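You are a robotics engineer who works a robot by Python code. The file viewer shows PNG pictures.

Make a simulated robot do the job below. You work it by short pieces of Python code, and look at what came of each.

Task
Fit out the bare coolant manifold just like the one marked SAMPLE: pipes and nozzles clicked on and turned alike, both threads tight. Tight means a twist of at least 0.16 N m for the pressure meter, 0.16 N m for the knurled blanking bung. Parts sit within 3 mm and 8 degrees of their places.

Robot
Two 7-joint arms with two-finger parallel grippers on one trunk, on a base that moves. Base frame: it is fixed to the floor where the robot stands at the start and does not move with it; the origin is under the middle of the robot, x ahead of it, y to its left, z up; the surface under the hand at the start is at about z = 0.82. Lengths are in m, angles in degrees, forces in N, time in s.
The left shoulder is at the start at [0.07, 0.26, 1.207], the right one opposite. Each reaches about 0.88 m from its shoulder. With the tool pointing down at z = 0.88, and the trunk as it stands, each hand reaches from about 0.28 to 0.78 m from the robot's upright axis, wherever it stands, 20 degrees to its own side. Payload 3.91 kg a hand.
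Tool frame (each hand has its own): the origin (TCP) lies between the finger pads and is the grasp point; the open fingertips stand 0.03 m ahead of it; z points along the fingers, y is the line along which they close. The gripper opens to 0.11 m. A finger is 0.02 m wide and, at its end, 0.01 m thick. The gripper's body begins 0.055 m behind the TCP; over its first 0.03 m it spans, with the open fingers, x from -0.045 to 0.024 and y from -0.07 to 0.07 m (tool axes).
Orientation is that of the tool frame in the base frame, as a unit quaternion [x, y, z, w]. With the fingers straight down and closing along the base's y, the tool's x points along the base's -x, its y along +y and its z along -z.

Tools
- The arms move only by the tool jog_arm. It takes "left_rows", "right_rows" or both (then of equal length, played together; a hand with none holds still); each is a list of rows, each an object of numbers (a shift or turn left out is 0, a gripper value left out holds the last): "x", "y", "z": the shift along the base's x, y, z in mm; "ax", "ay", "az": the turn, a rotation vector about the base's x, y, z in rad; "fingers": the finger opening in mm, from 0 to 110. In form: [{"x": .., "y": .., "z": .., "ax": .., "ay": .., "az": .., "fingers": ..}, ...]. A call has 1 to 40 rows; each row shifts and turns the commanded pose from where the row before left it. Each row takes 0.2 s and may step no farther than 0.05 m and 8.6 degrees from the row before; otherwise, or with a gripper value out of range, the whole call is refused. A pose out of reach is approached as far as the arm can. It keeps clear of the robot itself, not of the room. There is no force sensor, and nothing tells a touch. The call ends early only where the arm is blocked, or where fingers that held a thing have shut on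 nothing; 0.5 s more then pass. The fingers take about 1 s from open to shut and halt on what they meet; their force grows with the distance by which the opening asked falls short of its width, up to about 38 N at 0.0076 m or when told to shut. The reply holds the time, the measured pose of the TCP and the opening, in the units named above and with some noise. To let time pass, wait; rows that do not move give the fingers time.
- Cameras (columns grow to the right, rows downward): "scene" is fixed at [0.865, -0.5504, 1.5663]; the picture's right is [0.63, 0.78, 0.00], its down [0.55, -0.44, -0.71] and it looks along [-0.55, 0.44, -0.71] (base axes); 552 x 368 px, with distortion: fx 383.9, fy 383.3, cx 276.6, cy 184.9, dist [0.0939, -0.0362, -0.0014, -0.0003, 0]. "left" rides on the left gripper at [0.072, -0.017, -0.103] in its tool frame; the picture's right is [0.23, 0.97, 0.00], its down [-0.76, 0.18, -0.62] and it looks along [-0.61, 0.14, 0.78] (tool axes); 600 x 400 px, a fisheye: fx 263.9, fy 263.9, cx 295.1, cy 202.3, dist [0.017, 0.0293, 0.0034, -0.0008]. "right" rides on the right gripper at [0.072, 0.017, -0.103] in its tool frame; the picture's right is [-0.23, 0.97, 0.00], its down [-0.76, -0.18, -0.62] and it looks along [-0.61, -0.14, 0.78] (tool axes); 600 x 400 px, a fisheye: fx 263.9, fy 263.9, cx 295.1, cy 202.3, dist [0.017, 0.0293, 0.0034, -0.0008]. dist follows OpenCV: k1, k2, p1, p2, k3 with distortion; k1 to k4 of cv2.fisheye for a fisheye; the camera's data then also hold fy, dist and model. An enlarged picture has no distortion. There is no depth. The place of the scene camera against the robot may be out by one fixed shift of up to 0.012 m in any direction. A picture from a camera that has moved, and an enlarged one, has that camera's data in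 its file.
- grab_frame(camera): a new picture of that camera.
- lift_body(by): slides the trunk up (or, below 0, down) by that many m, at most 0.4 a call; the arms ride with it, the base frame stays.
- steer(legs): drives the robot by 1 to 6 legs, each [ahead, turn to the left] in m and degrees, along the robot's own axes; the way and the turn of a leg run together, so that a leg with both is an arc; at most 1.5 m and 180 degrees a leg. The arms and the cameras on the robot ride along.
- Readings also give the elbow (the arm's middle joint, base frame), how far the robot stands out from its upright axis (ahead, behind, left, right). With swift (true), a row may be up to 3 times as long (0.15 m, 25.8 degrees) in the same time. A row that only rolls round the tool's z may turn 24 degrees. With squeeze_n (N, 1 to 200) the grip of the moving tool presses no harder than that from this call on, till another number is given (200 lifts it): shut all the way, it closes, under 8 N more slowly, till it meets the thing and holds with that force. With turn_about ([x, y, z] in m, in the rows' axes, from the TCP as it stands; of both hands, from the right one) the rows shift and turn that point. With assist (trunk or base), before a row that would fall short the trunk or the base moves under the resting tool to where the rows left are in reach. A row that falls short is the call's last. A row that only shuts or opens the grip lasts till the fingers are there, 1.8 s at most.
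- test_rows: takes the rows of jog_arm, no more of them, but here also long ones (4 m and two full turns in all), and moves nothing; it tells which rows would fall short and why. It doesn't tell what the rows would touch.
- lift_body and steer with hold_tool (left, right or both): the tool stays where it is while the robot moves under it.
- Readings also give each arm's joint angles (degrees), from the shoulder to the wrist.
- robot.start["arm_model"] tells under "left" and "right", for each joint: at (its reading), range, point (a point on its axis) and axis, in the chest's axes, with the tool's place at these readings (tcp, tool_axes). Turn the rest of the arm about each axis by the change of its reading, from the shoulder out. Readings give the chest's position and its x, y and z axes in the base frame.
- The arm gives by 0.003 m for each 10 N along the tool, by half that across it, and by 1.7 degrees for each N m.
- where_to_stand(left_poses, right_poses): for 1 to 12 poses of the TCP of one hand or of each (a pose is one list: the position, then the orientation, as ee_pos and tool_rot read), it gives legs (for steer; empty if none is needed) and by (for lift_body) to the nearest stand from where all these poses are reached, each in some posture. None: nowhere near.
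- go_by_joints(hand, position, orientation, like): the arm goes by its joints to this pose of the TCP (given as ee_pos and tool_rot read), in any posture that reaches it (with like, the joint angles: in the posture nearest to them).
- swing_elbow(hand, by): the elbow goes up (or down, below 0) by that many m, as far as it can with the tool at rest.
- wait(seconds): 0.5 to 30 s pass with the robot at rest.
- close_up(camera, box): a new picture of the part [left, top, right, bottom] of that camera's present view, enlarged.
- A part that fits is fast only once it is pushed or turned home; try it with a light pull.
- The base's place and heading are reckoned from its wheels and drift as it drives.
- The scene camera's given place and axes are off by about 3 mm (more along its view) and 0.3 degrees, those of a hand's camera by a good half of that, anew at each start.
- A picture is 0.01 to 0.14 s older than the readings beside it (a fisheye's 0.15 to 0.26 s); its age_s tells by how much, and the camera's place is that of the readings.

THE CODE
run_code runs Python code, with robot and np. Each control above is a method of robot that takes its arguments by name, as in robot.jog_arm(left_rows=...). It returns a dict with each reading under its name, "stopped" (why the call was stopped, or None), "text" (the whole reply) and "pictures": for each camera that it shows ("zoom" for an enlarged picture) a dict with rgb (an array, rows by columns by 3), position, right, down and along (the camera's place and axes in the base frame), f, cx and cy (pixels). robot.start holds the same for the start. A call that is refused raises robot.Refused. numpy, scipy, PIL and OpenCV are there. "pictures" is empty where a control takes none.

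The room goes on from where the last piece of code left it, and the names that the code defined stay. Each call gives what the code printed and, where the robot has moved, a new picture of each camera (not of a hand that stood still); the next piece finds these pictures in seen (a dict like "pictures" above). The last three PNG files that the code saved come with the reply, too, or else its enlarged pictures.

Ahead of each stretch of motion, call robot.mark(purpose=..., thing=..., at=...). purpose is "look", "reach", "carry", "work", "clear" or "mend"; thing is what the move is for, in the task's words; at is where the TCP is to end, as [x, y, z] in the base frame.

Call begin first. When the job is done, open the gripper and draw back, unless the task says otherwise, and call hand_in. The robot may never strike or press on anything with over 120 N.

Request:
begin()

```text
The code runs in /workdir/runs/start0.
clock: 0.0
left_ee_pos: [0.5282, 0.0074, 1.0728]
left_tool_rot: [0.0, 1.0, 0.001, 0.0]
left_gripper_width: 0.1101
left_joint angles: [130.3, -7.1, -132.2, 89.4, -42.2, 40.5, -171.3]
left_elbow: [0.3664, 0.1901, 1.433]
right_ee_pos: [0.4547, -0.4654, 1.1702]
right_tool_rot: [0.001, 1.0, 0.0, 0.0]
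right_gripper_width: 0.1098
right_joint angles: [-19.2, 144.2, 10.6, 104.4, -56.2, 43.4, 133.2]
right_elbow: [0.2007, -0.4785, 1.491]
trunk travel left (down, up): [-0.717, 0.223]
robot x, y, heading: [0.0002, 0.0002, 0.1]
stands out: [0.575, 0.284, 0.323, 0.555]
chest position: [0.0008, -0.0004, 1.2079]
chest axes: [[1.0, 0.0, -0.0002], [0.0, 1.0, 0.0002], [0.0002, -0.0002, 1.0]]
at 0 s; pictures: scene, right, left
```

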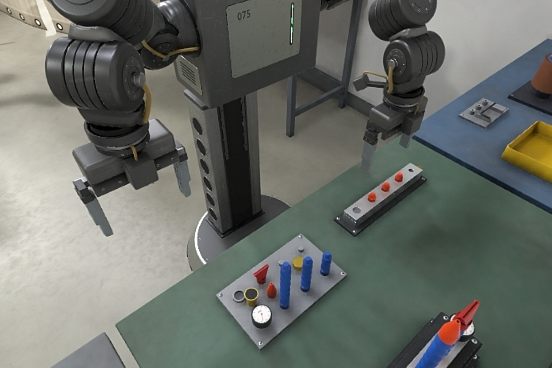

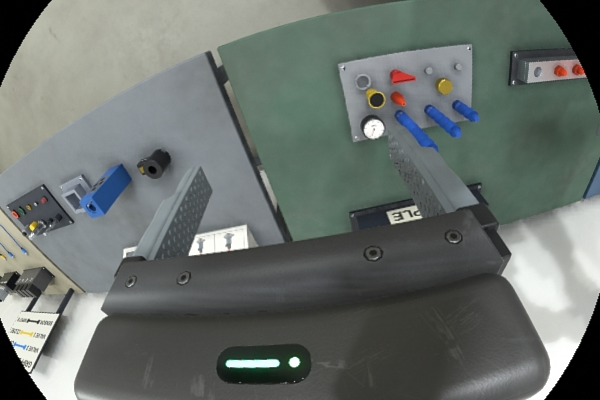

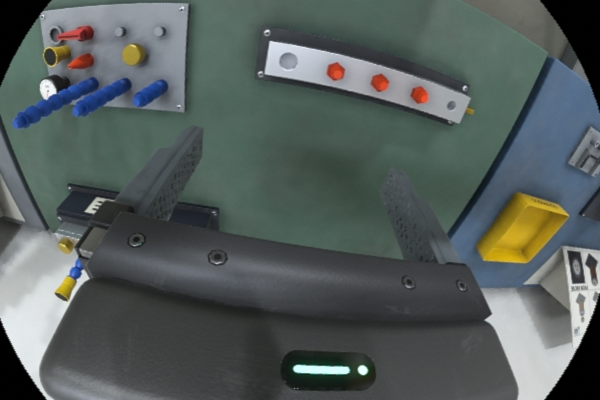

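```python
import cv2, json
from PIL import Image
print(robot.start.keys())
for k,v in robot.start['pictures'].items():
    print(k,{a:(b if a!='rgb' else b.shape) for a,b in v.items()})
print(robot.start['arm_model'])
def save(p,name):
    Image.fromarray(p['rgb']).save(name)
r=robot.close_up(camera='scene',box=[205,225,360,355]); z1=r['pictures']['zoom']; save(z1,'a.png')
print(r['text'])
print({a:(b if a!='rgb' else b.shape) for a,b in z1.items()})
r=robot.close_up(camera='scene',box=[325,155,445,245]); z2=r['pictures']['zoom']; save(z2,'b.png')
r=robot.close_up(camera='scene',box=[380,278,510,368]); z3=r['pictures']['zoom']; save(z3,'c.png')
```

```text
dict_keys(['stopped', 'text', 'clock', 'left_ee_pos', 'left_tool_rot', 'left_gripper_width', 'left_joint angles', 'left_elbow', 'right_ee_pos', 'right_tool_rot', 'right_gripper_width', 'right_joint angles', 'right_elbow', 'trunk travel left (down, up)', 'robot x, y, heading', 'stands out', 'chest position', 'chest axes', 'pictures', 'arm_model'])
scene {'position': array([ 0.865 , -0.5504,  1.5663]), 'right': array([0.6254, 0.7803, 0.    ]), 'down': array([ 0.551 , -0.4417, -0.7081]), 'along': array([-0.5525,  0.4429, -0.7061]), 'f': 383.9, 'cx': 276.6, 'cy': 184.9, 'fy': 383.3, 'dist': array([ 0.0939, -0.0362, -0.0014, -0.0003,  0.    ]), 'model': 'radial', 'age_s': 0.016, 'rgb': (368, 552, 3)}
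right {'position': array([ 0.3798, -0.4481,  1.2725]), 'right': array([2.292e-01, 9.734e-01, 5.000e-04]), 'down': array([ 0.7617, -0.1797,  0.6225]), 'along': array([ 0.6061, -0.1423, -0.7826]), 'f': 263.9, 'cx': 295.1, 'cy': 202.3, 'fy': 263.9, 'dist': array([ 0.017 ,  0.0293,  0.0034, -0.0008]), 'model': 'fisheye', 'age_s': 0.179, 'rgb': (400, 600, 3)}
left {'position': array([ 0.4547, -0.009 ,  1.1758]), 'right': array([-0.228 ,  0.9736,  0.0016]), 'down': array([0.761 , 0.1772, 0.6241]), 'along': array([ 0.6073,  0.1436, -0.7813]), 'f': 263.9, 'cx': 295.1, 'cy': 202.3, 'fy': 263.9, 'dist': array([ 0.017 ,  0.0293,  0.0034, -0.0008]), 'model': 'fisheye', 'age_s': 0.244, 'rgb': (400, 600, 3)}
{'left': {'at': [130.34, -7.08, -132.21, 89.36, -42.19, 40.46, -171.31], 'range': [[-66.0, 170.0], [-23.0, 147.0], [-147.0, 147.0], [2.0, 144.0], [-84.0, 84.0], [-115.0, 115.0], [-172.0, 172.0]], 'point': [[0.0698, 0.188, 0.0], [0.0698, 0.2604, 0.0], [0.1557, 0.2464, 0.073], [0.3673, 0.191, 0.2255], [0.4774, 0.0165, 0.1148], [0.5271, 0.009, 0.0558], [0.5271, 0.009, 0.0008]], 'axis': [[0.0, -1.0, 0.0002], [-0.6475, 0.0002, 0.7621], [-0.7563, 0.1231, -0.6426], [0.5427, 0.6667, -0.511], [-0.7521, 0.1149, -0.6489], [0.151, 0.9885, 0.0], [0.0001, 0.0, 1.0]], 'slides': [False, False, False, False, False, False, False], 'tcp': [0.5271, 0.009, -0.1342], 'tool_axes': [[-1.0, -0.0001, 0.0001], [-0.0001, 1.0, 0.0], [-0.0001, 0.0, -1.0]]}, 'right': {'at': [-19.16, 144.17, 10.64, 104.39, -56.23, 43.4, 133.19], 'range': [[-66.0, 170.0], [-23.0, 147.0], [-147.0, 147.0], [2.0, 144.0], [-84.0, 84.0], [-115.0, 115.0], [-172.0, 172.0]], 'point': [[0.0698, -0.1875, 0.0001], [0.0698, -0.2599, 0.0001], [0.1, -0.3263, 0.0871], [0.2003, -0.4767, 0.2832], [0.4171, -0.4258, 0.2108], [0.4535, -0.4646, 0.1544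], [0.4536, -0.4646, 0.0994]], 'axis': [[0.0, -1.0, 0.0002], [-0.9447, 0.0001, 0.328], [0.266, -0.5853, 0.766], [0.0143, 0.7969, 0.6039], [0.4972, -0.5297, 0.6872], [0.7291, 0.6844, 0.0], [0.0002, -0.0001, -1.0]], 'slides': [False, False, False, False, False, False, False], 'tcp': [0.4536, -0.4646, -0.0356], 'tool_axes': [[-1.0, 0.0001, -0.0002], [0.0001, 1.0, -0.0001], [0.0002, -0.0001, -1.0]]}}
2.91 times; it has an f, cx and cy of its own
{'position': array([ 0.865 , -0.5504,  1.5663]), 'right': array([0.6254, 0.7803, 0.    ]), 'down': array([ 0.551 , -0.4417, -0.7081]), 'along': array([-0.5525,  0.4429, -0.7061]), 'f': 1118.0, 'cx': 258.8, 'cy': -116.6, 'age_s': 0.016, 'rgb': (372, 552, 3)}
at 0 s; pictures: a.png, b.png, c.png
```

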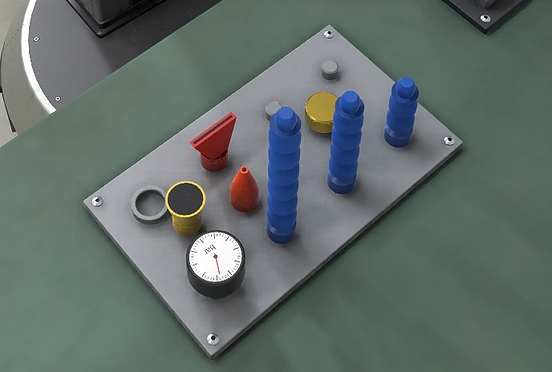

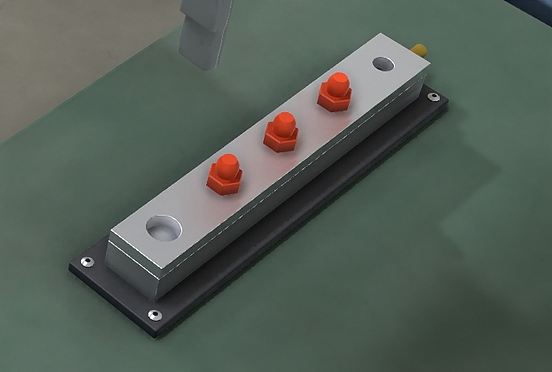

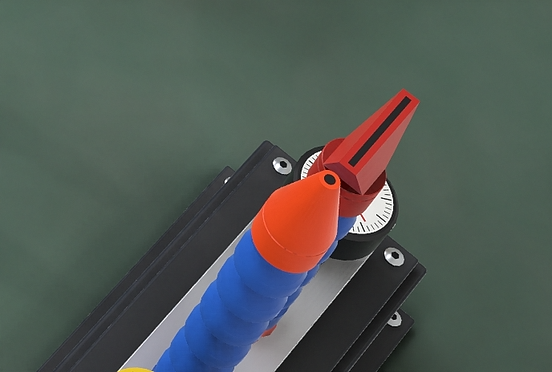

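```python
Z={}
def zoom(cam,box,name=None):
    r=robot.close_up(camera=cam,box=box); z=r['pictures']['zoom']
    if name: save(z,name+'.png'); Z[name]=z
    print(name, r['text'], z['f'], z['rgb'].shape)
    return z
zoom('left',[0,0,210,140],'l0_tray')
zoom('left',[250,0,490,160],'l0_man')
zoom('left',[30,170,230,310],'l0_samp')
Z['s_tray']=z1;Z['s_man']=z2;Z['s_samp']=z3
```

```text
l0_tray 1.20 times; it has an f, cx and cy of its own 316.5 (600, 600, 3)
l0_man 1.72 times; it has an f, cx and cy of its own 453.8 (600, 600, 3)
l0_samp 1.77 times; it has an f, cx and cy of its own 466.5 (600, 600, 3)
at 0 s; pictures: l0_tray.png, l0_man.png, l0_samp.png
```

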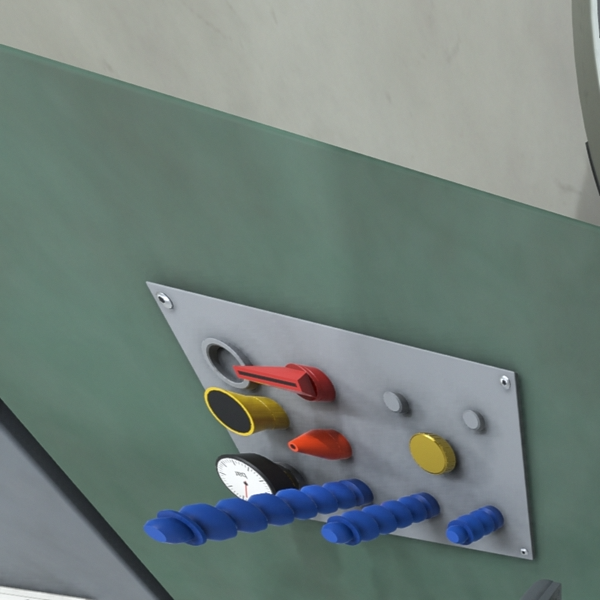

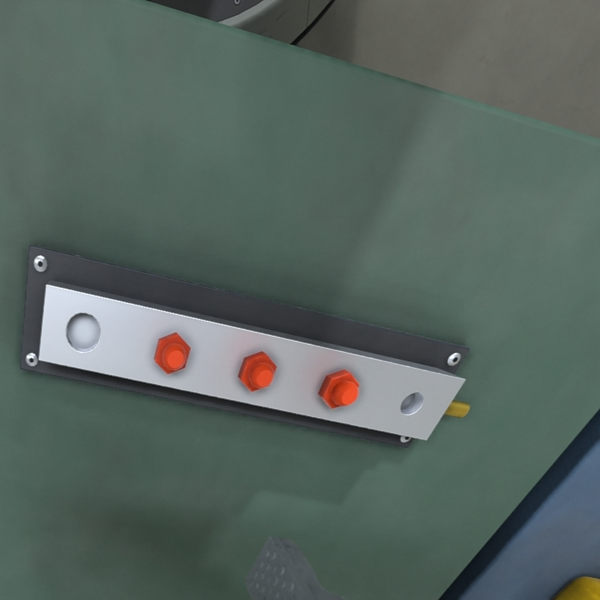

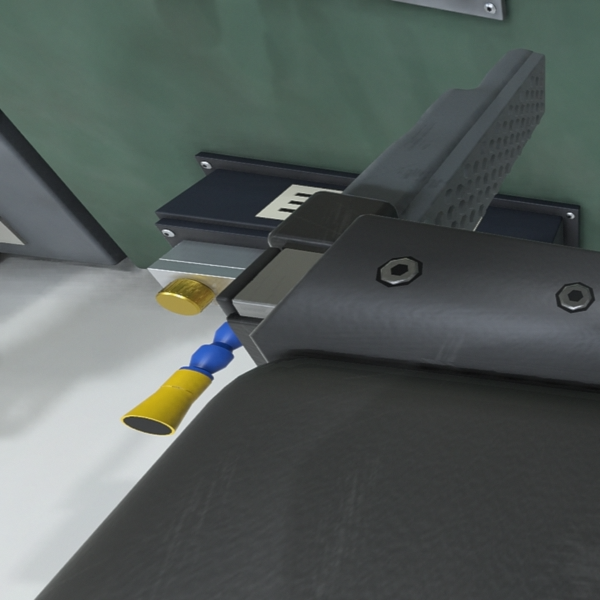

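```python
zoom('right',[330,40,495,160],'r0_tray')
zoom('right',[340,160,500,260],'r0_samp')
zoom('right',[110,200,270,290],'r0_card')
```

```text
r0_tray 2.46 times; it has an f, cx and cy of its own 648.1 (600, 600, 3)
r0_samp 2.85 times; it has an f, cx and cy of its own 752.6 (600, 600, 3)
r0_card 2.97 times; it has an f, cx and cy of its own 783.9 (600, 600, 3)
at 0 s; pictures: r0_tray.png, r0_samp.png, r0_card.png
```

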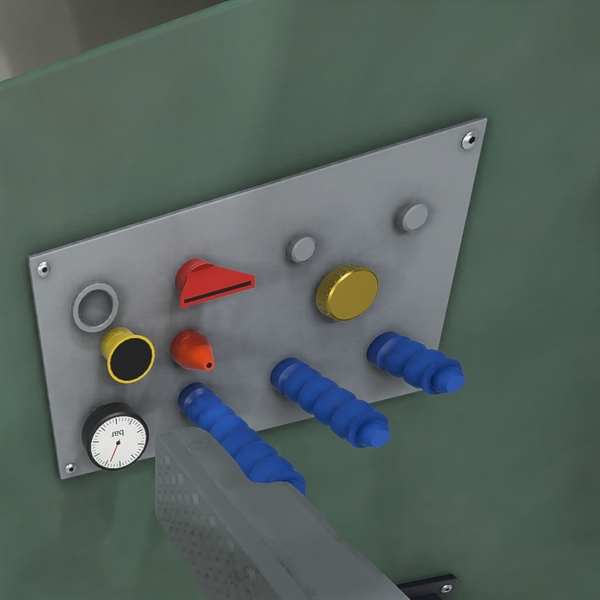

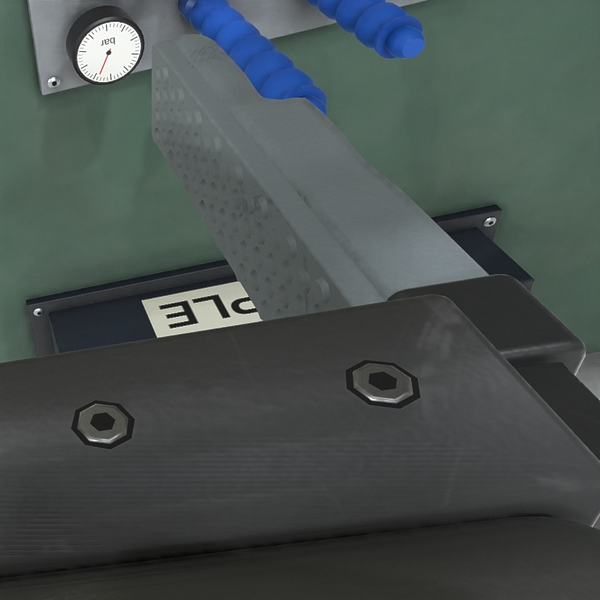

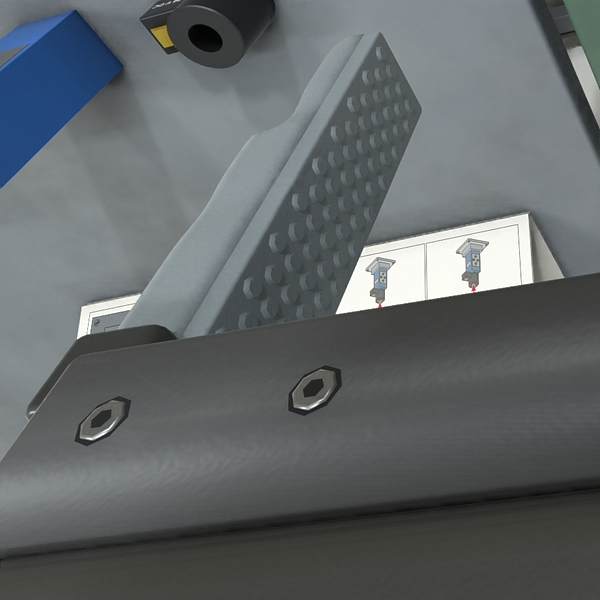

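```python
from scipy.spatial.transform import Rotation as Rot
from scipy.optimize import least_squares
np.set_printoptions(precision=4,suppress=True,linewidth=150)
def camR(p): return np.stack([p['right'],p['down'],p['along']],1)
def K(p): return np.array([[p['f'],0,p['cx']],[0,p.get('fy',p['f']),p['cy']],[0,0,1.]])
def ray(p,uv):
    uv=np.array(uv,float).reshape(1,1,2)
    m=p.get('model')
    if m=='fisheye': n=cv2.fisheye.undistortPoints(uv,K(p),np.array(p['dist'],float))[0,0]
    elif m=='radial': n=cv2.undistortPoints(uv,K(p),np.array(p['dist'],float))[0,0]
    else: n=np.array([(uv[0,0,0]-p['cx'])/p['f'],(uv[0,0,1]-p['cy'])/p['f']])
    d=camR(p)@np.array([n[0],n[1],1.]); return np.array(p['position'],float),d/np.linalg.norm(d)
def proj(p,X):
    X=np.atleast_2d(np.array(X,float)); c=np.linalg.solve(camR(p),(X-p['position']).T).T
    m=p.get('model')
    if m=='fisheye':
        r=np.hypot(c[:,0],c[:,1]); th=np.arctan2(r,c[:,2]); k=p['dist']
        td=th*(1+k[0]*th**2+k[1]*th**4+k[2]*th**6+k[3]*th**8); s=td/np.maximum(r,1e-12)
        uv=np.stack([p['f']*c[:,0]*s+p['cx'],p['fy']*c[:,1]*s+p['cy']],1)
    elif m=='radial': uv=cv2.projectPoints(c.reshape(-1,1,3),np.zeros(3),np.zeros(3),K(p),np.array(p['dist'],float))[0].reshape(-1,2)
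    else: uv=np.stack([p['f']*c[:,0]/c[:,2]+p['cx'],p['f']*c[:,1]/c[:,2]+p['cy']],1)
    return uv if len(uv)>1 else uv[0]
def atz(p,uv,z):
    o,d=ray(p,uv); return o+d*(z-o[2])/d[2]
def tri(obs):
    A=np.zeros((3,3));b=np.zeros(3);rs=[ray(p,uv) for p,uv in obs]
    for o,d in rs:
        M=np.eye(3)-np.outer(d,d);A+=M;b+=M@o
    X=np.linalg.solve(A,b)
    return X,np.array([np.linalg.norm(np.cross(X-o,d))*1000 for o,d in rs])
S,L,R_=Z['s_tray'],Z['l0_tray'],Z['r0_tray']
pts={
'screwA':[(S,(97,202)),(L,(164,300)),(R_,(43,269))],
'screwB':[(S,(329,34)),(L,(505,381)),(R_,(470,141))],
'screwC':[(S,(449,141)),(L,(524,552))],
'screwD':[(S,(213,339)),(R_,(70,468))],
'meter':[(S,(215.5,256)),(L,(245,483)),(R_,(118,442))],
'bung':[(S,(323,106)),(L,(430,453)),(R_,(352,294))],
'cone':[(S,(244,170)),(L,(293,446)),(R_,(209,365))],
'flare':[(S,(185.5,197)),(L,(229,411)),(R_,(131,359))],
'flat':[(S,(213,129)),(L,(268,379)),(R_,(218,291))],
'short':[(S,(406,80)),(L,(456,535)),(R_,(453,381))],
'mid':[(S,(351,96)),(L,(331,534)),(R_,(379,436))],
'long':[(S,(286,113)),(L,(156,532))],
'peg1':[(S,(330,66)),(L,(471,419)),(R_,(414,217))],
'peg2':[(S,(273,108)),(L,(393,402)),(R_,(303,250))],
'hole1':[(Z['s_man'],(164,228)),(Z['l0_man'],(83.5,332.5))],
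'hole2':[(Z['s_man'],(383.5,64)),(Z['l0_man'],(412,403.5))],
'n1':[(Z['s_man'],(228,160)),(Z['l0_man'],(175,358))],
'n2':[(Z['s_man'],(285,118)),(Z['l0_man'],(262,377))],
'n3':[(Z['s_man'],(339,78)),(Z['l0_man'],(348,394))],
}
for k,v in pts.items(): print(k,*tri(v))
```

```text
screwA [ 0.4695 -0.3858  0.8268] [1.633  0.6743 1.7936]
screwB [ 0.4598 -0.1515  0.8259] [0.4955 0.7523 1.056 ]
screwC [ 0.5942 -0.1461  0.8262] [1.2104 1.2104]
screwD [ 0.6024 -0.3806  0.8278] [1.6692 1.6692]
meter [ 0.5731 -0.3543  0.8653] [1.4285 0.9588 1.7156]
bung [ 0.5201 -0.211   0.8454] [1.3462 0.8185 1.3573]
cone [ 0.5352 -0.3001  0.8676] [1.0724 0.4095 1.1598]
flare [ 0.5234 -0.3433  0.8607] [1.7556 0.6455 1.9105]
flat [ 0.495  -0.2972  0.868 ] [1.154  0.6977 1.3065]
short [ 0.5652 -0.1735  0.8952] [1.8269 1.1977 1.8241]
mid [ 0.5684 -0.2344  0.9362] [1.1253 0.656  1.3558]
long [ 0.5715 -0.294   0.9778] [0.368 0.368]
peg1 [ 0.4896 -0.1777  0.835 ] [1.3356 0.1734 1.3863]
peg2 [ 0.4922 -0.2377  0.8353] [1.2324 0.672  1.2317]
hole1 [ 0.5009 -0.0054  0.8554] [0.5576 0.5576]
hole2 [0.491  0.2187 0.8526] [2.0967 2.0967]
n1 [0.4982 0.0497 0.8757] [0.9901 0.9901]
n2 [0.496  0.1047 0.8758] [1.0069 1.0069]
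n3 [0.4929 0.1617 0.8742] [1.3183 1.3183]
at 0 s; pictures: none, as the robot has not moved
```

```python
Ls,Rs,Ss=Z['l0_samp'],Z['r0_samp'],Z['s_samp']
print(tri([(Ls,(206,164)),(Rs,(39,311))]))
print(tri([(Ls,(571,214)),(Rs,(491,221))]))
print(atz(Ss,(396,320),0.826))
for z in (0.86,0.88,0.9,0.92,0.94): print(z,atz(Ss,(283,165),z),atz(Ss,(394,256),z), atz(Ls,(167,233),z))
for z in (0.95,1.0,1.05,1.1,1.15): print(z,'cone',atz(Ss,(330,179),z),'flat',atz(Ss,(380,131),z),'meter',atz(Ss,(348,193),z),'flare',atz(Ls,(149,425),z),'bung',atz(Ls,(182,302),z))
zoom('scene',[430,290,500,345],'s_samp2')
zoom('scene',[380,320,452,368],'s_samp3')
zoom('left',[45,225,105,305],'l0_samp2')
```

```text
(array([ 0.7982, -0.4083,  0.8237]), array([0.7699, 0.7699]))
(array([ 0.7854, -0.0815,  0.8233]), array([0.1086, 0.1086]))
[ 0.8656 -0.0819  0.826 ]
0.86 [ 0.7931 -0.0803  0.86  ] [ 0.8493 -0.0788  0.86  ] [ 0.8594 -0.4365  0.86  ]
0.88 [ 0.7952 -0.0936  0.88  ] [ 0.8498 -0.0921  0.88  ] [ 0.8338 -0.4095  0.88  ]
0.9 [ 0.7972 -0.107   0.9   ] [ 0.8502 -0.1055  0.9   ] [ 0.8081 -0.3824  0.9   ]
0.92 [ 0.7993 -0.1203  0.92  ] [ 0.8506 -0.1188  0.92  ] [ 0.7825 -0.3553  0.92  ]
0.94 [ 0.8013 -0.1336  0.94  ] [ 0.8511 -0.1322  0.94  ] [ 0.7569 -0.3282  0.94  ]
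0.95 cone [ 0.8176 -0.1306  0.95  ] flat [ 0.8186 -0.0963  0.95  ] meter [ 0.8255 -0.1302  0.95  ] flare [ 1.0532 -0.463   0.95  ] bung [ 0.8229 -0.3385  0.95  ]
1.0 cone [ 0.8215 -0.1647  1.    ] flat [ 0.8223 -0.1331  1.    ] meter [ 0.8287 -0.1643  1.    ] flare [ 0.9207 -0.3625  1.    ] bung [ 0.7414 -0.2656  1.    ]
1.05 cone [ 0.8253 -0.1987  1.05  ] flat [ 0.8261 -0.17    1.05  ] meter [ 0.8319 -0.1984  1.05  ] flare [ 0.7881 -0.2619  1.05  ] bung [ 0.6599 -0.1926  1.05  ]
1.1 cone [ 0.8292 -0.2328  1.1   ] flat [ 0.8299 -0.2068  1.1   ] meter [ 0.8351 -0.2324  1.1   ] flare [ 0.6556 -0.1614  1.1   ] bung [ 0.5783 -0.1196  1.1   ]
1.15 cone [ 0.833  -0.2668  1.15  ] flat [ 0.8336 -0.2437  1.15  ] meter [ 0.8383 -0.2665  1.15  ] flare [ 0.5231 -0.0609  1.15  ] bung [ 0.4968 -0.0467  1.15  ]
s_samp2 6.86 times; it has an f, cx and cy of its own 2633.5 (372, 552, 3)
s_samp3 7.86 times; it has an f, cx and cy of its own 3019.1 (372, 552, 3)
l0_samp2 4.38 times; it has an f, cx and cy of its own 1156.0 (600, 600, 3)
at 0 s; pictures: s_samp2.png, s_samp3.png, l0_samp2.png
```

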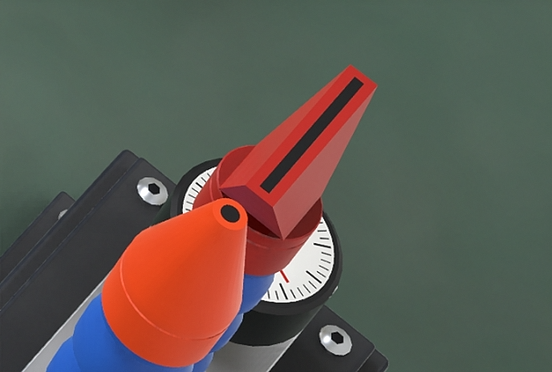

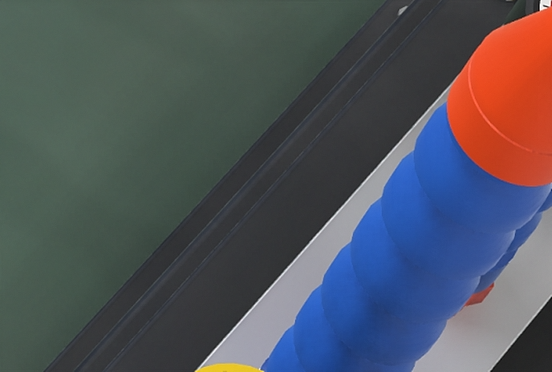

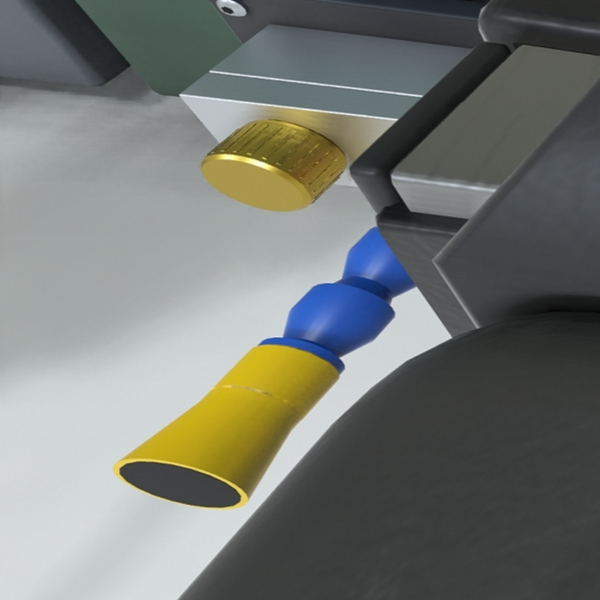

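```python
S2=Z['s_samp2']
a=atz(S2,(265,190),1.075);b=atz(S2,(358,78),1.075);print(a,b,np.linalg.norm(a-b),np.degrees(np.arctan2(*(b-a)[1::-1])))
for i in range(4):
    r=robot.grab_frame(camera='right'); p=r['pictures']['right']; print(p['position'],p['right'],p['along'])
print(r.keys(), r['text'])
print(robot.start['right_ee_pos'],robot.start['right_tool_rot'],robot.start['right_joint angles'])
p0=np.array(robot.start['right_ee_pos'])
for tgt in ([0.52,-0.211,0.865],[0.501,-0.005,0.89],[0.491,0.218,0.90],[0.493,0.161,1.03],[0.496,0.105,1.08]):
    for yaw in (0,-90,90):
        d=(np.array(tgt)-p0)*1000
        r=robot.test_rows(right_rows=[dict(x=d[0],y=d[1],z=d[2],az=np.radians(yaw))]); print(tgt,yaw,r['text'])
print(r)
```

```text
[ 0.8288 -0.2063  1.075 ] [ 0.8269 -0.1701  1.075 ] 0.03621950859245156 93.02763014566796
[ 0.3798 -0.4481  1.2725] [0.2292 0.9734 0.0005] [ 0.6061 -0.1423 -0.7826]
[ 0.3798 -0.4481  1.2725] [0.2292 0.9734 0.0005] [ 0.6061 -0.1423 -0.7826]
[ 0.3798 -0.4481  1.2725] [0.2292 0.9734 0.0005] [ 0.6061 -0.1423 -0.7826]
[ 0.3798 -0.4481  1.2725] [0.2292 0.9734 0.0005] [ 0.6061 -0.1423 -0.7826]
dict_keys(['stopped', 'text', 'taken', 'pictures']) taken
[0.4547, -0.4654, 1.1702] [0.001, 1.0, 0.0, 0.0] [-19.2, 144.2, 10.6, 104.4, -56.2, 43.4, 133.2]
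[0.52, -0.211, 0.865] 0 right hand would fall short: row 1 (row 1: joint 1, 2 at its end (1 is at the shoulder); short by 0.102 m and 0.0 degrees; another posture of the arm reaches the last pose; with assist the robot looks for a place from which the rows are in reach)
[0.52, -0.211, 0.865] -90 right hand would fall short: row 1 (row 1: joint 5, 7 at its end (1 is at the shoulder); short by 0.279 m and 62.0 degrees; another posture of the arm reaches the last pose; with assist the robot looks for a place from which the rows are in reach)
[0.52, -0.211, 0.865] 90 right hand would fall short: row 1 (row 1: joint 1, 2 at its end (1 is at the shoulder); short by 0.104 m and 22.0 degrees; another posture of the arm reaches the last pose; with assist the robot looks for a place from which the rows are in reach)
[0.501, -0.005, 0.89] 0 right hand would fall short: row 1 (row 1: joint 1, 2, 7 at its end (1 is at the shoulder); short by 0.262 m and 0.0 degrees; the last pose is in reach with the trunk moved by 0.1 m; with assist the robot looks for a place from which the rows are in reach)
[0.501, -0.005, 0.89] -90 right hand would fall short: row 1 (row 1: joint 7 at its end (1 is at the shoulder); short by 0.414 m and 68.0 degrees; the last pose is in reach with the trunk moved by 0.1 m; with assist the robot looks for a place from which the rows are in reach)
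[0.501, -0.005, 0.89] 90 right hand would fall short: row 1 (row 1: joint 1, 2 at its end (1 is at the shoulder); short by 0.262 m and 44.0 degrees; the last pose is in reach with the trunk moved by 0.15 m; with assist the robot looks for a place from which the rows are in reach)
[0.491, 0.218, 0.9] 0 right hand would fall short: row 1 (row 1: joint 2, 5, 7 at its end (1 is at the shoulder); short by 0.472 m and 0.0 degrees; no clear posture reaches the last pose from here; it does with the tool turned by [21.0, -21.0, 0.0] degrees about the base axes; with assist the robot looks for a place from which the rows are in reach)
[0.491, 0.218, 0.9] -90 right hand would fall short: row 1 (row 1: joint 7 at its end (1 is at the shoulder); short by 0.595 m and 73.0 degrees; no clear posture reaches the last pose from here; with assist the robot looks for a place from which the rows are in reach)
[0.491, 0.218, 0.9] 90 right hand would fall short: row 1 (row 1: joint 2, 5 at its end (1 is at the shoulder); short by 0.472 m and 58.0 degrees; no clear posture reaches the last pose from here; it does with the tool turned by [21.0, -21.0, 0.0] degrees about the base axes; with assist the robot looks for a place from which the rows are in reach)
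[0.493, 0.161, 1.03] 0 right hand would fall short: row 1 (row 1: joint 2, 5 at its end (1 is at the shoulder); short by 0.397 m and 0.0 degrees; no clear posture reaches the last pose from here; with assist the robot looks for a place from which the rows are in reach)
[0.493, 0.161, 1.03] -90 right hand would fall short: row 1 (row 1: joint 5, 7 at its end (1 is at the shoulder); short by 0.506 m and 71.0 degrees; no clear posture reaches the last pose from here; with assist the robot looks for a place from which the rows are in reach)
[0.493, 0.161, 1.03] 90 right hand would fall short: row 1 (row 1: joint 2, 5 at its end (1 is at the shoulder); short by 0.397 m and 55.0 degrees; no clear posture reaches the last pose from here; with assist the robot looks for a place from which the rows are in reach)
[0.496, 0.105, 1.08] 0 right hand would fall short: row 1 (row 1: joint 2, 5 at its end (1 is at the shoulder); short by 0.343 m and 0.0 degrees; no clear posture reaches the last pose from here; it does with the base 0.2 m ahead and 0.0 to the left and the trunk moved by -0.15; with assist the robot looks for a place from which the rows are in reach)
[0.496, 0.105, 1.08] -90 right hand would fall short: row 1 (row 1: joint 5, 7 at its end (1 is at the shoulder); short by 0.447 m and 70.0 degrees; no clear posture reaches the last pose from here; it does with the base 0.2 m ahead and 0.0 to the left and the trunk moved by 0.15; with assist the robot looks for a place from which the rows are in reach)
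[0.496, 0.105, 1.08] 90 right hand would fall short: row 1 (row 1: joint 2, 5 at its end (1 is at the shoulder); short by 0.343 m and 53.0 degrees; no clear posture reaches the last pose from here; it does with the base 0.1 m ahead and 0.0 to the left and the trunk moved by 0.15; with assist the robot looks for a place from which the rows are in reach)
{'stopped': None, 'text': 'right hand would fall short: row 1 (row 1: joint 2, 5 at its end (1 is at the shoulder); short by 0.343 m and 53.0 degrees; no clear posture reaches the last pose from here; it does with the base 0.1 m ahead and 0.0 to the left and the trunk moved by 0.15; with assist the robot looks for a place from which the rows are in reach)', 'right hand would fall short': 'row 1 (row 1: joint 2, 5 at its end (1 is at the shoulder); short by 0.343 m and 53.0 degrees; no clear posture reaches the last pose from here; it does with the base 0.1 m ahead and 0.0 to the left and the trunk moved by 0.15; with assist the robot looks for a place from which the rows are in reach)', 'pictures': {}}
at 0 s; pictures: scene
```

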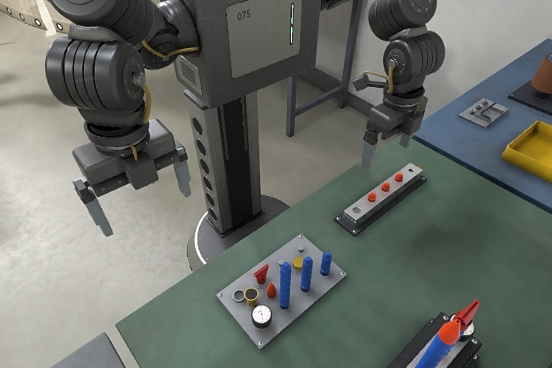

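```python
AM=robot.start['arm_model']
def rodr(a,t):
    a=a/np.linalg.norm(a);Kx=np.array([[0,-a[2],a[1]],[a[2],0,-a[0]],[-a[1],a[0],0]]);return np.eye(3)+np.sin(t)*Kx+(1-np.cos(t))*Kx@Kx
AMn={h:{k:np.array(v,float) for k,v in AM[h].items()} for h in AM}
def fk(h,q,full=False):
    m=AMn[h];R=np.eye(3);t=np.zeros(3);P=[];A=[]
    for i in range(7):
        a=m['axis'][i];p=m['point'][i]
        P.append(R@p+t);A.append(R@a)
        Ri=rodr(a,np.radians(q[i]-m['at'][i]))
        t=t+R@(p-Ri@p);R=R@Ri
    pos=R@m['tcp']+t;Rt=R@m['tool_axes'].T
    if full: return pos,Rt,np.array(P),np.array(A)
    return pos,Rt
R0=np.diag([-1.,1,-1])
def Ryaw(y): return Rot.from_euler('z',y,degrees=True).as_matrix()@R0
def quat(y): return Rot.from_matrix(Ryaw(y)).as_quat().tolist()
def ik(h,pos,Rt,q0,n=80,marg=0,freeyaw=False):
    q=np.array(q0,float);lo,hi=AMn[h]['range'].T;lo=lo+marg;hi=hi-marg
    for it in range(n):
        p,R,P,A=fk(h,q,True)
        er=Rot.from_matrix(Rt@R.T).as_rotvec() if not freeyaw else np.cross(R[:,2],Rt[:,2])
        e=np.r_[pos-p,0.3*er]
        if np.linalg.norm(e)<1e-4 and R[:,2]@Rt[:,2]>0: return q,True
        J=np.r_[np.cross(A,p-P).T,0.3*A.T]
        if freeyaw: J[5]=0
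        act=np.ones(7)
        for k in range(3):
            Ja=J*act
            dq=np.degrees(Ja.T@np.linalg.solve(Ja@Ja.T+1e-4*np.eye(6),e))
            bad=((q<=lo+1e-6)&(dq<0))|((q>=hi-1e-6)&(dq>0))
            if not bad.any(): break
            act[bad]=0
        dq*=min(1,20/max(1e-9,abs(dq).max()))
        q=np.clip(q+dq,lo,hi)
    return q,False
rng=np.random.default_rng(0)
CH=np.array(robot.start['chest position'])
def sols(h,pos,yaw=0,N=20,chest=CH,head=0):
    Rh=Rot.from_euler('z',head,degrees=True).as_matrix()
    out=[];lo,hi=AMn[h]['range'].T
    for i in range(N):
        q,ok=ik(h,Rh.T@(np.array(pos)-chest),Rh.T@Ryaw(yaw),rng.uniform(lo,hi),n=50)
        if ok: out.append(np.r_[q,fk(h,q,True)[2][3]])
    return np.array(sorted(out,key=lambda r:r[0]))
for h in ('left','right'):
    m=AMn[h];print(h,[round(np.linalg.norm(m['point'][i+1]-m['point'][i]),3) for i in range(6)])
    for tgt in ([0.573,-0.354,0.88],[0.52,-0.211,0.865],[0.501,-0.005,0.89],[0.491,0.218,0.90],[0.496,0.105,1.08]):
        s=sols(h,tgt);print(h,tgt,len(s));
        if len(s): print(np.round(s[::max(1,len(s)//5)],2))
```

```text
left [np.float64(0.072), np.float64(0.114), np.float64(0.267), np.float64(0.234), np.float64(0.078), np.float64(0.055)]
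left [0.573, -0.354, 0.88] 0
left [0.52, -0.211, 0.865] 0
left [0.501, -0.005, 0.89] 2
[[ 106.32   -8.48 -129.29   89.49  -48.37   16.49 -171.58    0.43    0.18    0.09]
 [ 110.2   -11.66 -136.62   90.71  -38.98   19.22 -167.13    0.42    0.16    0.11]]
left [0.491, 0.218, 0.9] 3
[[  88.18   32.01  -95.96  107.15  -83.85   -3.51  165.03    0.41    0.43   -0.01]
 [  90.02   31.83  -98.97  107.45  -81.46   -2.65  165.42    0.41    0.43   -0.  ]
 [ 107.51   25.18 -129.    110.09  -55.56    4.8   170.88    0.41    0.4     0.09]]
left [0.496, 0.105, 1.08] 2
[[ 136.56    5.   -136.79  106.96  -38.56   33.95 -172.      0.35    0.27    0.26]
 [ 141.28   -0.51 -147.    107.72  -24.34   35.62 -167.64    0.33    0.24    0.28]]
right [np.float64(0.072), np.float64(0.114), np.float64(0.267), np.float64(0.234), np.float64(0.078), np.float64(0.055)]
right [0.573, -0.354, 0.88] 3
[[  83.71   40.07  -91.15   79.18  -84.     -3.72  128.96    0.38   -0.48   -0.03]
 [  85.42  -19.02   94.57   79.39   83.26   -3.13 -150.36    0.44   -0.17   -0.03]
 [  89.27  -18.61  102.27   81.06   77.54    1.25 -152.66    0.44   -0.17   -0.01]]
right [0.52, -0.211, 0.865] 4
[[  82.44   28.95  -93.29   96.14  -83.78   -7.3   156.98    0.41   -0.42   -0.05]
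 [  91.08   27.59 -108.49   98.16  -72.05   -1.54  160.17    0.42   -0.41   -0.  ]
 [  97.31   25.2  -119.84   99.55  -62.63    2.28  163.15    0.42   -0.4     0.03]
 [ 101.28   22.89 -127.46  100.4   -55.83    4.64  165.44    0.42   -0.38    0.05]]
right [0.501, -0.005, 0.89] 5
[[ 106.36   -7.05 -129.24   90.83  -48.51   15.71 -172.      0.43   -0.19    0.09]
 [ 106.83   -7.39 -130.08   90.98  -47.47   16.04 -171.52    0.43   -0.19    0.09]
 [ 107.33   -7.78 -131.02   91.13  -46.31   16.41 -170.99    0.43   -0.19    0.09]
 [ 109.73   -9.79 -135.57   91.86  -40.52   18.04 -168.32    0.42   -0.17    0.1 ]
 [ 114.89  -15.5  -146.53   93.22  -25.8    21.06 -161.46    0.41   -0.14    0.13]]
right [0.491, 0.218, 0.9] 0
right [0.496, 0.105, 1.08] 3
[[ 125.7   -19.29 -119.45   74.7   -56.72   42.93 -172.      0.36   -0.11    0.19]
 [ 125.71  -19.31 -119.48   74.69  -56.68   42.96 -171.98    0.36   -0.11    0.19]
 [ 134.37  -23.   -135.05   79.72  -28.52   49.31 -155.67    0.33   -0.09    0.22]]
at 0 s; pictures: none, as the robot has not moved
```

```python
T=[[0.573,-0.354,0.88],[0.523,-0.343,0.87],[0.495,-0.297,0.87],[0.5715,-0.294,0.98],[0.5715,-0.294,1.06],[0.52,-0.211,0.865],[0.501,-0.005,0.89],[0.491,0.218,0.90],[0.493,0.161,1.05],[0.496,0.105,1.10]]
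for h in ('left','right'):
    for yaw in (0,-45,45):
        try:
            r=robot.where_to_stand(**{h+'_poses':[t+quat(yaw) for t in T]});print(h,yaw,r['text'])
        except Exception as e: print(h,yaw,e)
```

```text
left 0 legs: [[0.0, -56.3], [0.2704, 0.0], [0.0, 56.3]]
by: 0.0
left -45 legs: [[0.0, -56.3], [0.2704, 0.0], [0.0, 56.3]]
by: 0.0
left 45 legs: [[0.0, -56.3], [0.2704, 0.0], [0.0, 56.3]]
by: 0.0
right 0 legs: [[0.0, 45.0], [0.1061, 0.0], [0.0, -30.0]]
by: 0.2
right -45 legs: [[0.0, 30.0]]
by: 0.1
right 45 legs: [[0.0, 26.6], [0.1677, 0.0], [0.0, -26.6]]
by: 0.1
at 0 s; pictures: scene
```

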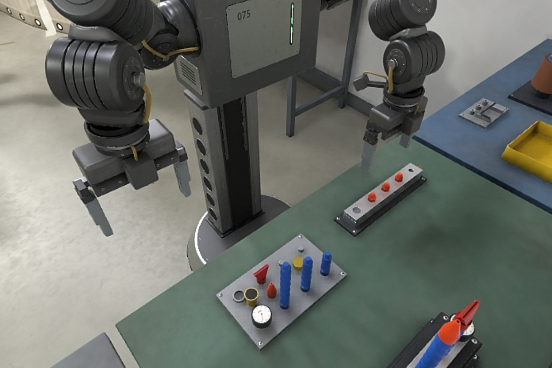

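```python
import time
from scipy.optimize import minimize
def best(h,pos,head,dz,q0):
    Rh=Rot.from_euler('z',head,degrees=True).as_matrix()
    tp=Rh.T@(np.array(pos)-CH-[0,0,dz]);lo,hi=AMn[h]['range'].T
    def eq(x):
        p,R=fk(h,np.r_[np.degrees(x[:6]),0]);return np.r_[p-tp,R[:2,2]*0.3]
    def eqj(x):
        p,R,P,A=fk(h,np.r_[np.degrees(x[:6]),0],True)
        J=np.r_[np.cross(A,p-P).T,0.3*np.cross(A,R[:,2]).T[:2]];J[:,6]=0;return J
    G=np.r_[np.c_[np.eye(6),-np.ones(6)],np.c_[-np.eye(6),-np.ones(6)]];g=np.radians(np.r_[-lo[:6],hi[:6]])
    q,ok=ik(h,tp,R0,q0,freeyaw=True,n=25)
    r=minimize(lambda x:-x[6],np.r_[np.radians(q[:6]),0],jac=lambda x:-np.eye(7)[6],constraints=[dict(type='eq',fun=eq,jac=eqj),dict(type='ineq',fun=lambda x:G@x+g,jac=lambda x:G)],method='SLSQP',options=dict(maxiter=30,ftol=1e-4))
    return (np.degrees(r.x) if np.linalg.norm(eq(r.x))<1e-3 else np.r_[np.zeros(6),-99])
qB=[110,20,-125,100,-50,15,0];qA=robot.start['right_joint angles']
t=time.time()
for fam,q0 in (('B',qB),('A',qA)):
  for head in ((20,30,40,50) if fam=='B' else (50,70)):
    for dz in (-0.1,0,0.1,0.2):
        print(fam,head,dz,np.round([best('right',p,head,dz,q0)[6] for p in T]))
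print(time.time()-t)
```

```text
B 20 -0.1 [ 7.  6.  9.  5.  2. 16. 24. 14. 21. 24.]
B 20 0 [17. 17. 17. 11.  6. 21. 24. 13. 22. 26.]
B 20 0.1 [28. 29. 28. 19. 12. 27. 25. 12. 22. 26.]
B 20 0.2 [ 37.  39.  38.  27.  20.  35.  29. -99.  21.  26.]
B 30 -0.1 [ 29.  18.   9.  -9. -11.   8.  17.  25.  24.  22.]
B 30 0 [33. 24.  8. -2. -8. 17. 21. 25. 25. 24.]
B 30 0.1 [29. 32. 26. 12.  0. 28. 25. 24. 25. 25.]
B 30 0.2 [43. 47. 41. 28. 16. 39. 30. 23. 25. 25.]
B 40 -0.1 [ 26.  16.   6.  20. -39.   5.   7.  24.  22.  19.]
B 40 0 [31. 22. 12. 20. 20. 12. 12. 24. 23. 22.]
B 40 0.1 [40. 32. 23. 25. 21. 24. 23. 26. 24. 20.]
B 40 0.2 [54. 46. 38. 35. 27. 40. 31. 28. 24. 23.]
B 50 -0.1 [18. 14.  6. 13.  7.  3. -2. 22. 18. 14.]
B 50 0 [27. 22. 12. 19. 15.  9.  4. 23. 19. 12.]
B 50 0.1 [19. 17. 13. 25. 20. 21. 16. 25. 20. 10.]
B 50 0.2 [10. 46. 38. 34. 26. 36. 32. 29. 23. 15.]
A 50 -0.1 [18. 14.  6. 13.  7.  3. -0. -0.  5.  8.]
A 50 0 [27. 22. 12. 19. 15.  9.  5. -5.  8. 12.]
A 50 0.1 [ 39.  32.  23.  25.  20.  21.  -7. -13.   3.  10.]
A 50 0.2 [ 53.  46.  38.  33.  26.  37. -24. -23.  -5.   4.]
A 70 -0.1 [14. 11. 12. -7. -9.  7. -8.  9.  7.  7.]
A 70 0 [14. 10. 10. 20. -6. 13. -3. 12.  2. -2.]
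A 70 0.1 [ 9. 31. 32. 19. 21. 24.  9. -4.  3. -3.]
A 70 0.2 [ 40.  40.  43.  12.  18.  40.  26. -21.   7.   1.]
1.06135892868042
at 0 s; pictures: none, as the robot has not moved
```

```python
def yawof(R): 
    return np.degrees(np.arctan2(-R[1,0],-R[0,0]))
for head,dz in ((25,0.17),(30,0.17),(35,0.17)):
  print(head,dz)
  for p in T:
    x=best('right',p,head,dz,qB);pp,R,P,A=fk('right',np.r_[x[:6],0],True)
    print(p,np.round(x),'yaw at q7=0:',round((yawof(R)+head)%360),'elbow',P[3].round(2))
q=np.r_[x[:6],10];print(yawof(fk('right',q)[1])-yawof(R))
```

```text
25 0.17
[0.573, -0.354, 0.88] [  66.   71. -110.   89.  -47.   -7.   37.] yaw at q7=0: 132 elbow [ 0.2  -0.61 -0.07]
[0.523, -0.343, 0.87] [  61.   73. -108.   98.  -45.  -14.   39.] yaw at q7=0: 135 elbow [ 0.18 -0.61 -0.08]
[0.495, -0.297, 0.87] [  61.   70. -109.  105.  -46.  -20.   38.] yaw at q7=0: 144 elbow [ 0.2  -0.61 -0.08]
[0.5715, -0.294, 0.98] [  92.   71. -123.  105.  -60.   -7.   24.] yaw at q7=0: 147 elbow [ 0.22 -0.61 -0.01]
[0.5715, -0.294, 1.06] [ 113.   73. -132.  112.  -69.   -1.   15.] yaw at q7=0: 152 elbow [ 0.2  -0.61  0.03]
[0.52, -0.211, 0.865] [  67.   57. -113.  102.  -50.  -20.   34.] yaw at q7=0: 155 elbow [ 0.28 -0.56 -0.1 ]
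[0.501, -0.005, 0.89] [  77.   27. -119.   98.  -56.  -16.   28.] yaw at q7=0: 185 elbow [ 0.41 -0.41 -0.09]
[0.491, 0.218, 0.9] [  73.   -6. -109.   55.  -67.   -5.   17.] yaw at q7=0: 178 elbow [ 0.42 -0.19 -0.12]
[0.493, 0.161, 1.05] [ 100.    4. -122.   92.  -59.    9.   25.] yaw at q7=0: 203 elbow [ 0.45 -0.26  0.05]
[0.496, 0.105, 1.1] [ 108.   12. -122.  105.  -59.   10.   25.] yaw at q7=0: 206 elbow [ 0.43 -0.31  0.1 ]
30 0.17
[0.573, -0.354, 0.88] [  60.   78. -107.   91.  -44.   -7.   40.] yaw at q7=0: 132 elbow [ 0.16 -0.62 -0.06]
[0.523, -0.343, 0.87] [  53.   80. -104.  100.  -41.  -14.   43.] yaw at q7=0: 135 elbow [ 0.14 -0.63 -0.06]
[0.495, -0.297, 0.87] [ 37.  77. -84. 107. -47. -22.  37.] yaw at q7=0: 141 elbow [ 0.14 -0.62 -0.09]
[0.5715, -0.294, 0.98] [  92.   79. -123.  108.  -60.   -9.   24.] yaw at q7=0: 146 elbow [ 0.17 -0.63 -0.01]
[0.5715, -0.294, 1.06] [ 120.   82. -136.  115.  -73.   -3.   11.] yaw at q7=0: 150 elbow [ 0.14 -0.63  0.02]
[0.52, -0.211, 0.865] [  63.   64. -111.  105.  -48.  -22.   36.] yaw at q7=0: 155 elbow [ 0.24 -0.59 -0.1 ]
[0.501, -0.005, 0.89] [  76.   33. -119.  103.  -56.  -19.   28.] yaw at q7=0: 187 elbow [ 0.39 -0.45 -0.09]
[0.491, 0.218, 0.9] [  77.    0. -117.   67.  -61.   -1.   23.] yaw at q7=0: 189 elbow [ 0.44 -0.24 -0.1 ]
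[0.493, 0.161, 1.05] [ 101.   10. -122.   98.  -59.    6.   25.] yaw at q7=0: 207 elbow [ 0.44 -0.3   0.05]
[0.496, 0.105, 1.1] [ 109.   19. -122.  111.  -59.    8.   25.] yaw at q7=0: 209 elbow [ 0.42 -0.36  0.1 ]
35 0.17
[0.573, -0.354, 0.88] [  51.   84. -102.   93.  -39.   -6.   45.] yaw at q7=0: 132 elbow [ 0.12 -0.63 -0.05]
[0.523, -0.343, 0.87] [ -9.  83. -41. 101. -41. -15.  43.] yaw at q7=0: 132 elbow [ 0.08 -0.63 -0.07]
[0.495, -0.297, 0.87] [  0.   0.   0.   0.   0.   0. -99.] yaw at q7=0: 35 elbow [ 0.1  -0.26 -0.38]
[0.5715, -0.294, 0.98] [  93.   88. -124.  110.  -61.  -10.   23.] yaw at q7=0: 144 elbow [ 0.11 -0.64 -0.01]
[0.5715, -0.294, 1.06] [ -9. 104. -20. 118. -58.  -1.  26.] yaw at q7=0: 151 elbow [ 0.11 -0.63  0.07]
[0.52, -0.211, 0.865] [  52.   71. -100.  108.  -48.  -24.   36.] yaw at q7=0: 153 elbow [ 0.18 -0.61 -0.1 ]
[0.501, -0.005, 0.89] [  75.   40. -119.  107.  -56.  -21.   28.] yaw at q7=0: 188 elbow [ 0.36 -0.48 -0.09]
[0.491, 0.218, 0.9] [  80.    7. -120.   75.  -57.   -2.   27.] yaw at q7=0: 195 elbow [ 0.44 -0.28 -0.08]
[0.493, 0.161, 1.05] [ 101.   17. -122.  104.  -59.    4.   25.] yaw at q7=0: 210 elbow [ 0.44 -0.35  0.06]
[0.496, 0.105, 1.1] [ 109.   25. -123.  116.  -60.    5.   24.] yaw at q7=0: 212 elbow [ 0.41 -0.4   0.1 ]
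-10.000000000203613
at 0 s; pictures: none, as the robot has not moved
```

```python
zoom('scene',[55,105,205,245],'g_r')
zoom('scene',[345,65,435,175],'g_l')
zoom('scene',[225,255,290,335],'s_tr2')
```

```text
g_r 2.67 times; it has an f, cx and cy of its own 1025.7 (372, 552, 3)
g_l 3.42 times; it has an f, cx and cy of its own 1312.0 (372, 552, 3)
s_tr2 4.73 times; it has an f, cx and cy of its own 1816.2 (372, 552, 3)
at 0 s; pictures: g_r.png, g_l.png, s_tr2.png
```

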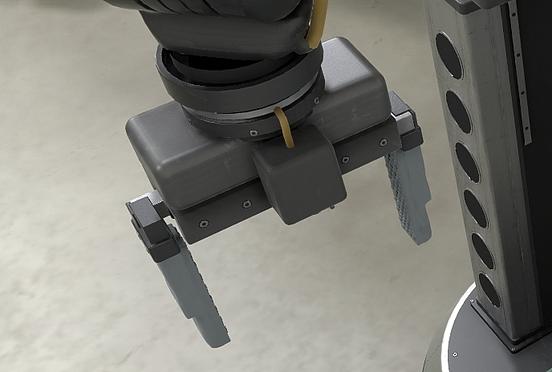

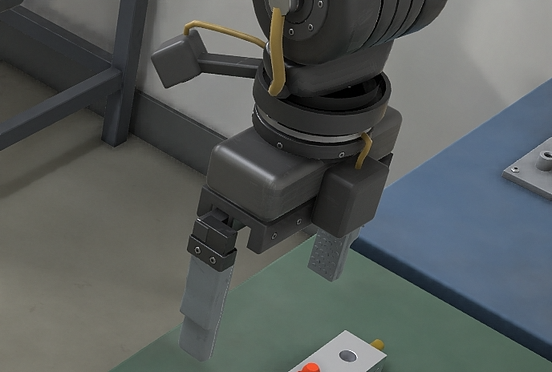

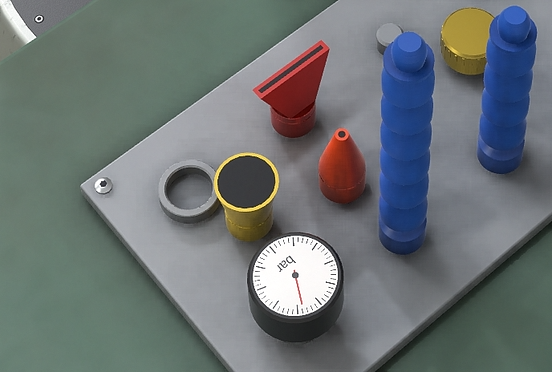

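```python
def cam(c): return robot.grab_frame(camera=c)['pictures'][c]
def zat(c,X,mag=6,p=None,name=None):
    p=p or cam(c);u,v=proj(p,X);H,W=p['rgb'].shape[:2]
    hw=(W/mag/2*0.85); hh=hw*(H/W if c=='scene' else 1)
    if c!='scene': hw=hh=W/mag/2*0.62
    if not(2<u<W-2 and 2<v<H-2): return None
    hw=min(hw,u,W-u);hh=min(hh,v,H-v)
    try: z=robot.close_up(camera=c,box=[float(u-hw),float(v-hh),float(u+hw),float(v+hh)])['pictures']['zoom']
    except robot.Refused as e: print('refused',e); return None
    z['cam']=c
    if name: save(z,name+'.png');Z[name]=z
    return z
LM={k:tri(v)[0] for k,v in pts.items()}
LM['mA']=tri([(Z['s_man'],(87,262)),(Z['l0_man'],(40,263))])[0]
LM['mB']=tri([(Z['s_man'],(155,315)),(Z['l0_man'],(31,359))])[0]
LM['mC']=atz(Z['l0_man'],(454.5,359),LM['mA'][2])
print(LM['mA'],LM['mB'],LM['mC'])
V0={}
for c in ('scene','left','right'):
    p=cam(c)
    for k,X in LM.items():
        z=zat(c,X,6,p)
        if z is not None: V0[c,k]=z
print({k:round(v['f']) for k,v in V0.items()})
def crop(z,X,r=0.025,size=200):
    uv=proj(z,X);d=np.linalg.norm(np.array(X)-z['position']);s=size/2/(r*z['f']/d)
    M=np.array([[s,0,size/2-s*uv[0]],[0,s,size/2-s*uv[1]]])
    return cv2.warpAffine(z['rgb'],M,(size,size),flags=cv2.INTER_CUBIC),M
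def sheet(ims,name,cols=6):
    n=len(ims);rows=(n+cols-1)//cols;h,w=ims[0].shape[:2]
    o=np.zeros((rows*h,min(n,cols)*w,3),np.uint8)
    for i,m in enumerate(ims): o[i//cols*h:i//cols*h+h,i%cols*w:i%cols*w+w]=m
    Image.fromarray(o).save(name)
for c in ('scene','left','right'):
    ims=[]
    for k,X in LM.items():
        if (c,k) in V0:
            m,_=crop(V0[c,k],X);cv2.putText(m,k,(2,12),0,0.45,(255,255,0));cv2.drawMarker(m,(100,100),(0,255,0),0,8);ims.append(m)
    sheet(ims,'v0_'+c+'.png')
```

```text
[ 0.4748 -0.0392  0.8251] [ 0.5291 -0.0372  0.8257] [0.4626 0.2503 0.8251]
{('scene', 'screwA'): 2734, ('scene', 'screwB'): 2718, ('scene', 'screwC'): 2734, ('scene', 'screwD'): 2740, ('scene', 'meter'): 2728, ('scene', 'bung'): 2718, ('scene', 'cone'): 2720, ('scene', 'flare'): 2726, ('scene', 'flat'): 2720, ('scene', 'short'): 2726, ('scene', 'mid'): 2718, ('scene', 'long'): 2715, ('scene', 'peg1'): 2718, ('scene', 'peg2'): 2718, ('scene', 'hole1'): 2742, ('scene', 'hole2'): 2758, ('scene', 'n1'): 2745, ('scene', 'n2'): 2749, ('scene', 'n3'): 2753, ('scene', 'mA'): 2728, ('scene', 'mB'): 2737, ('scene', 'mC'): 2753, ('left', 'screwA'): 510, ('left', 'screwB'): 1641, ('left', 'screwC'): 1826, ('left', 'screwD'): 909, ('left', 'meter'): 833, ('left', 'bung'): 1275, ('left', 'cone'): 901, ('left', 'flare'): 386, ('left', 'flat'): 410, ('left', 'short'): 1497, ('left', 'mid'): 1085, ('left', 'long'): 1310, ('left', 'peg1'): 1268, ('left', 'peg2'): 1097, ('left', 'hole1'): 1901, ('left', 'hole2'): 1527, ('left', 'n1'): 1906, ('left', 'n2'): 1847, ('left', 'n3'): 1702, ('left', 'mA'): 1637, ('left', 'mB'): 1929, ('left', 'mC'): 1361, ('right', 'screwA'): 1849, ('right', 'screwB'): 1182, ('right', 'screwC'): 1438, ('right', 'screwD'): 2238, ('right', 'meter'): 2142,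 ('right', 'bung'): 1494, ('right', 'cone'): 1863, ('right', 'flare'): 1967, ('right', 'flat'): 1731, ('right', 'short'): 1374, ('right', 'mid'): 1564, ('right', 'long'): 1798, ('right', 'peg1'): 1322, ('right', 'peg2'): 1551, ('right', 'hole1'): 364, ('right', 'n1'): 371, ('right', 'n2'): 385, ('right', 'mA'): 896, ('right', 'mB'): 996}
at 0 s; pictures: v0_scene.png, v0_left.png, v0_right.png
```

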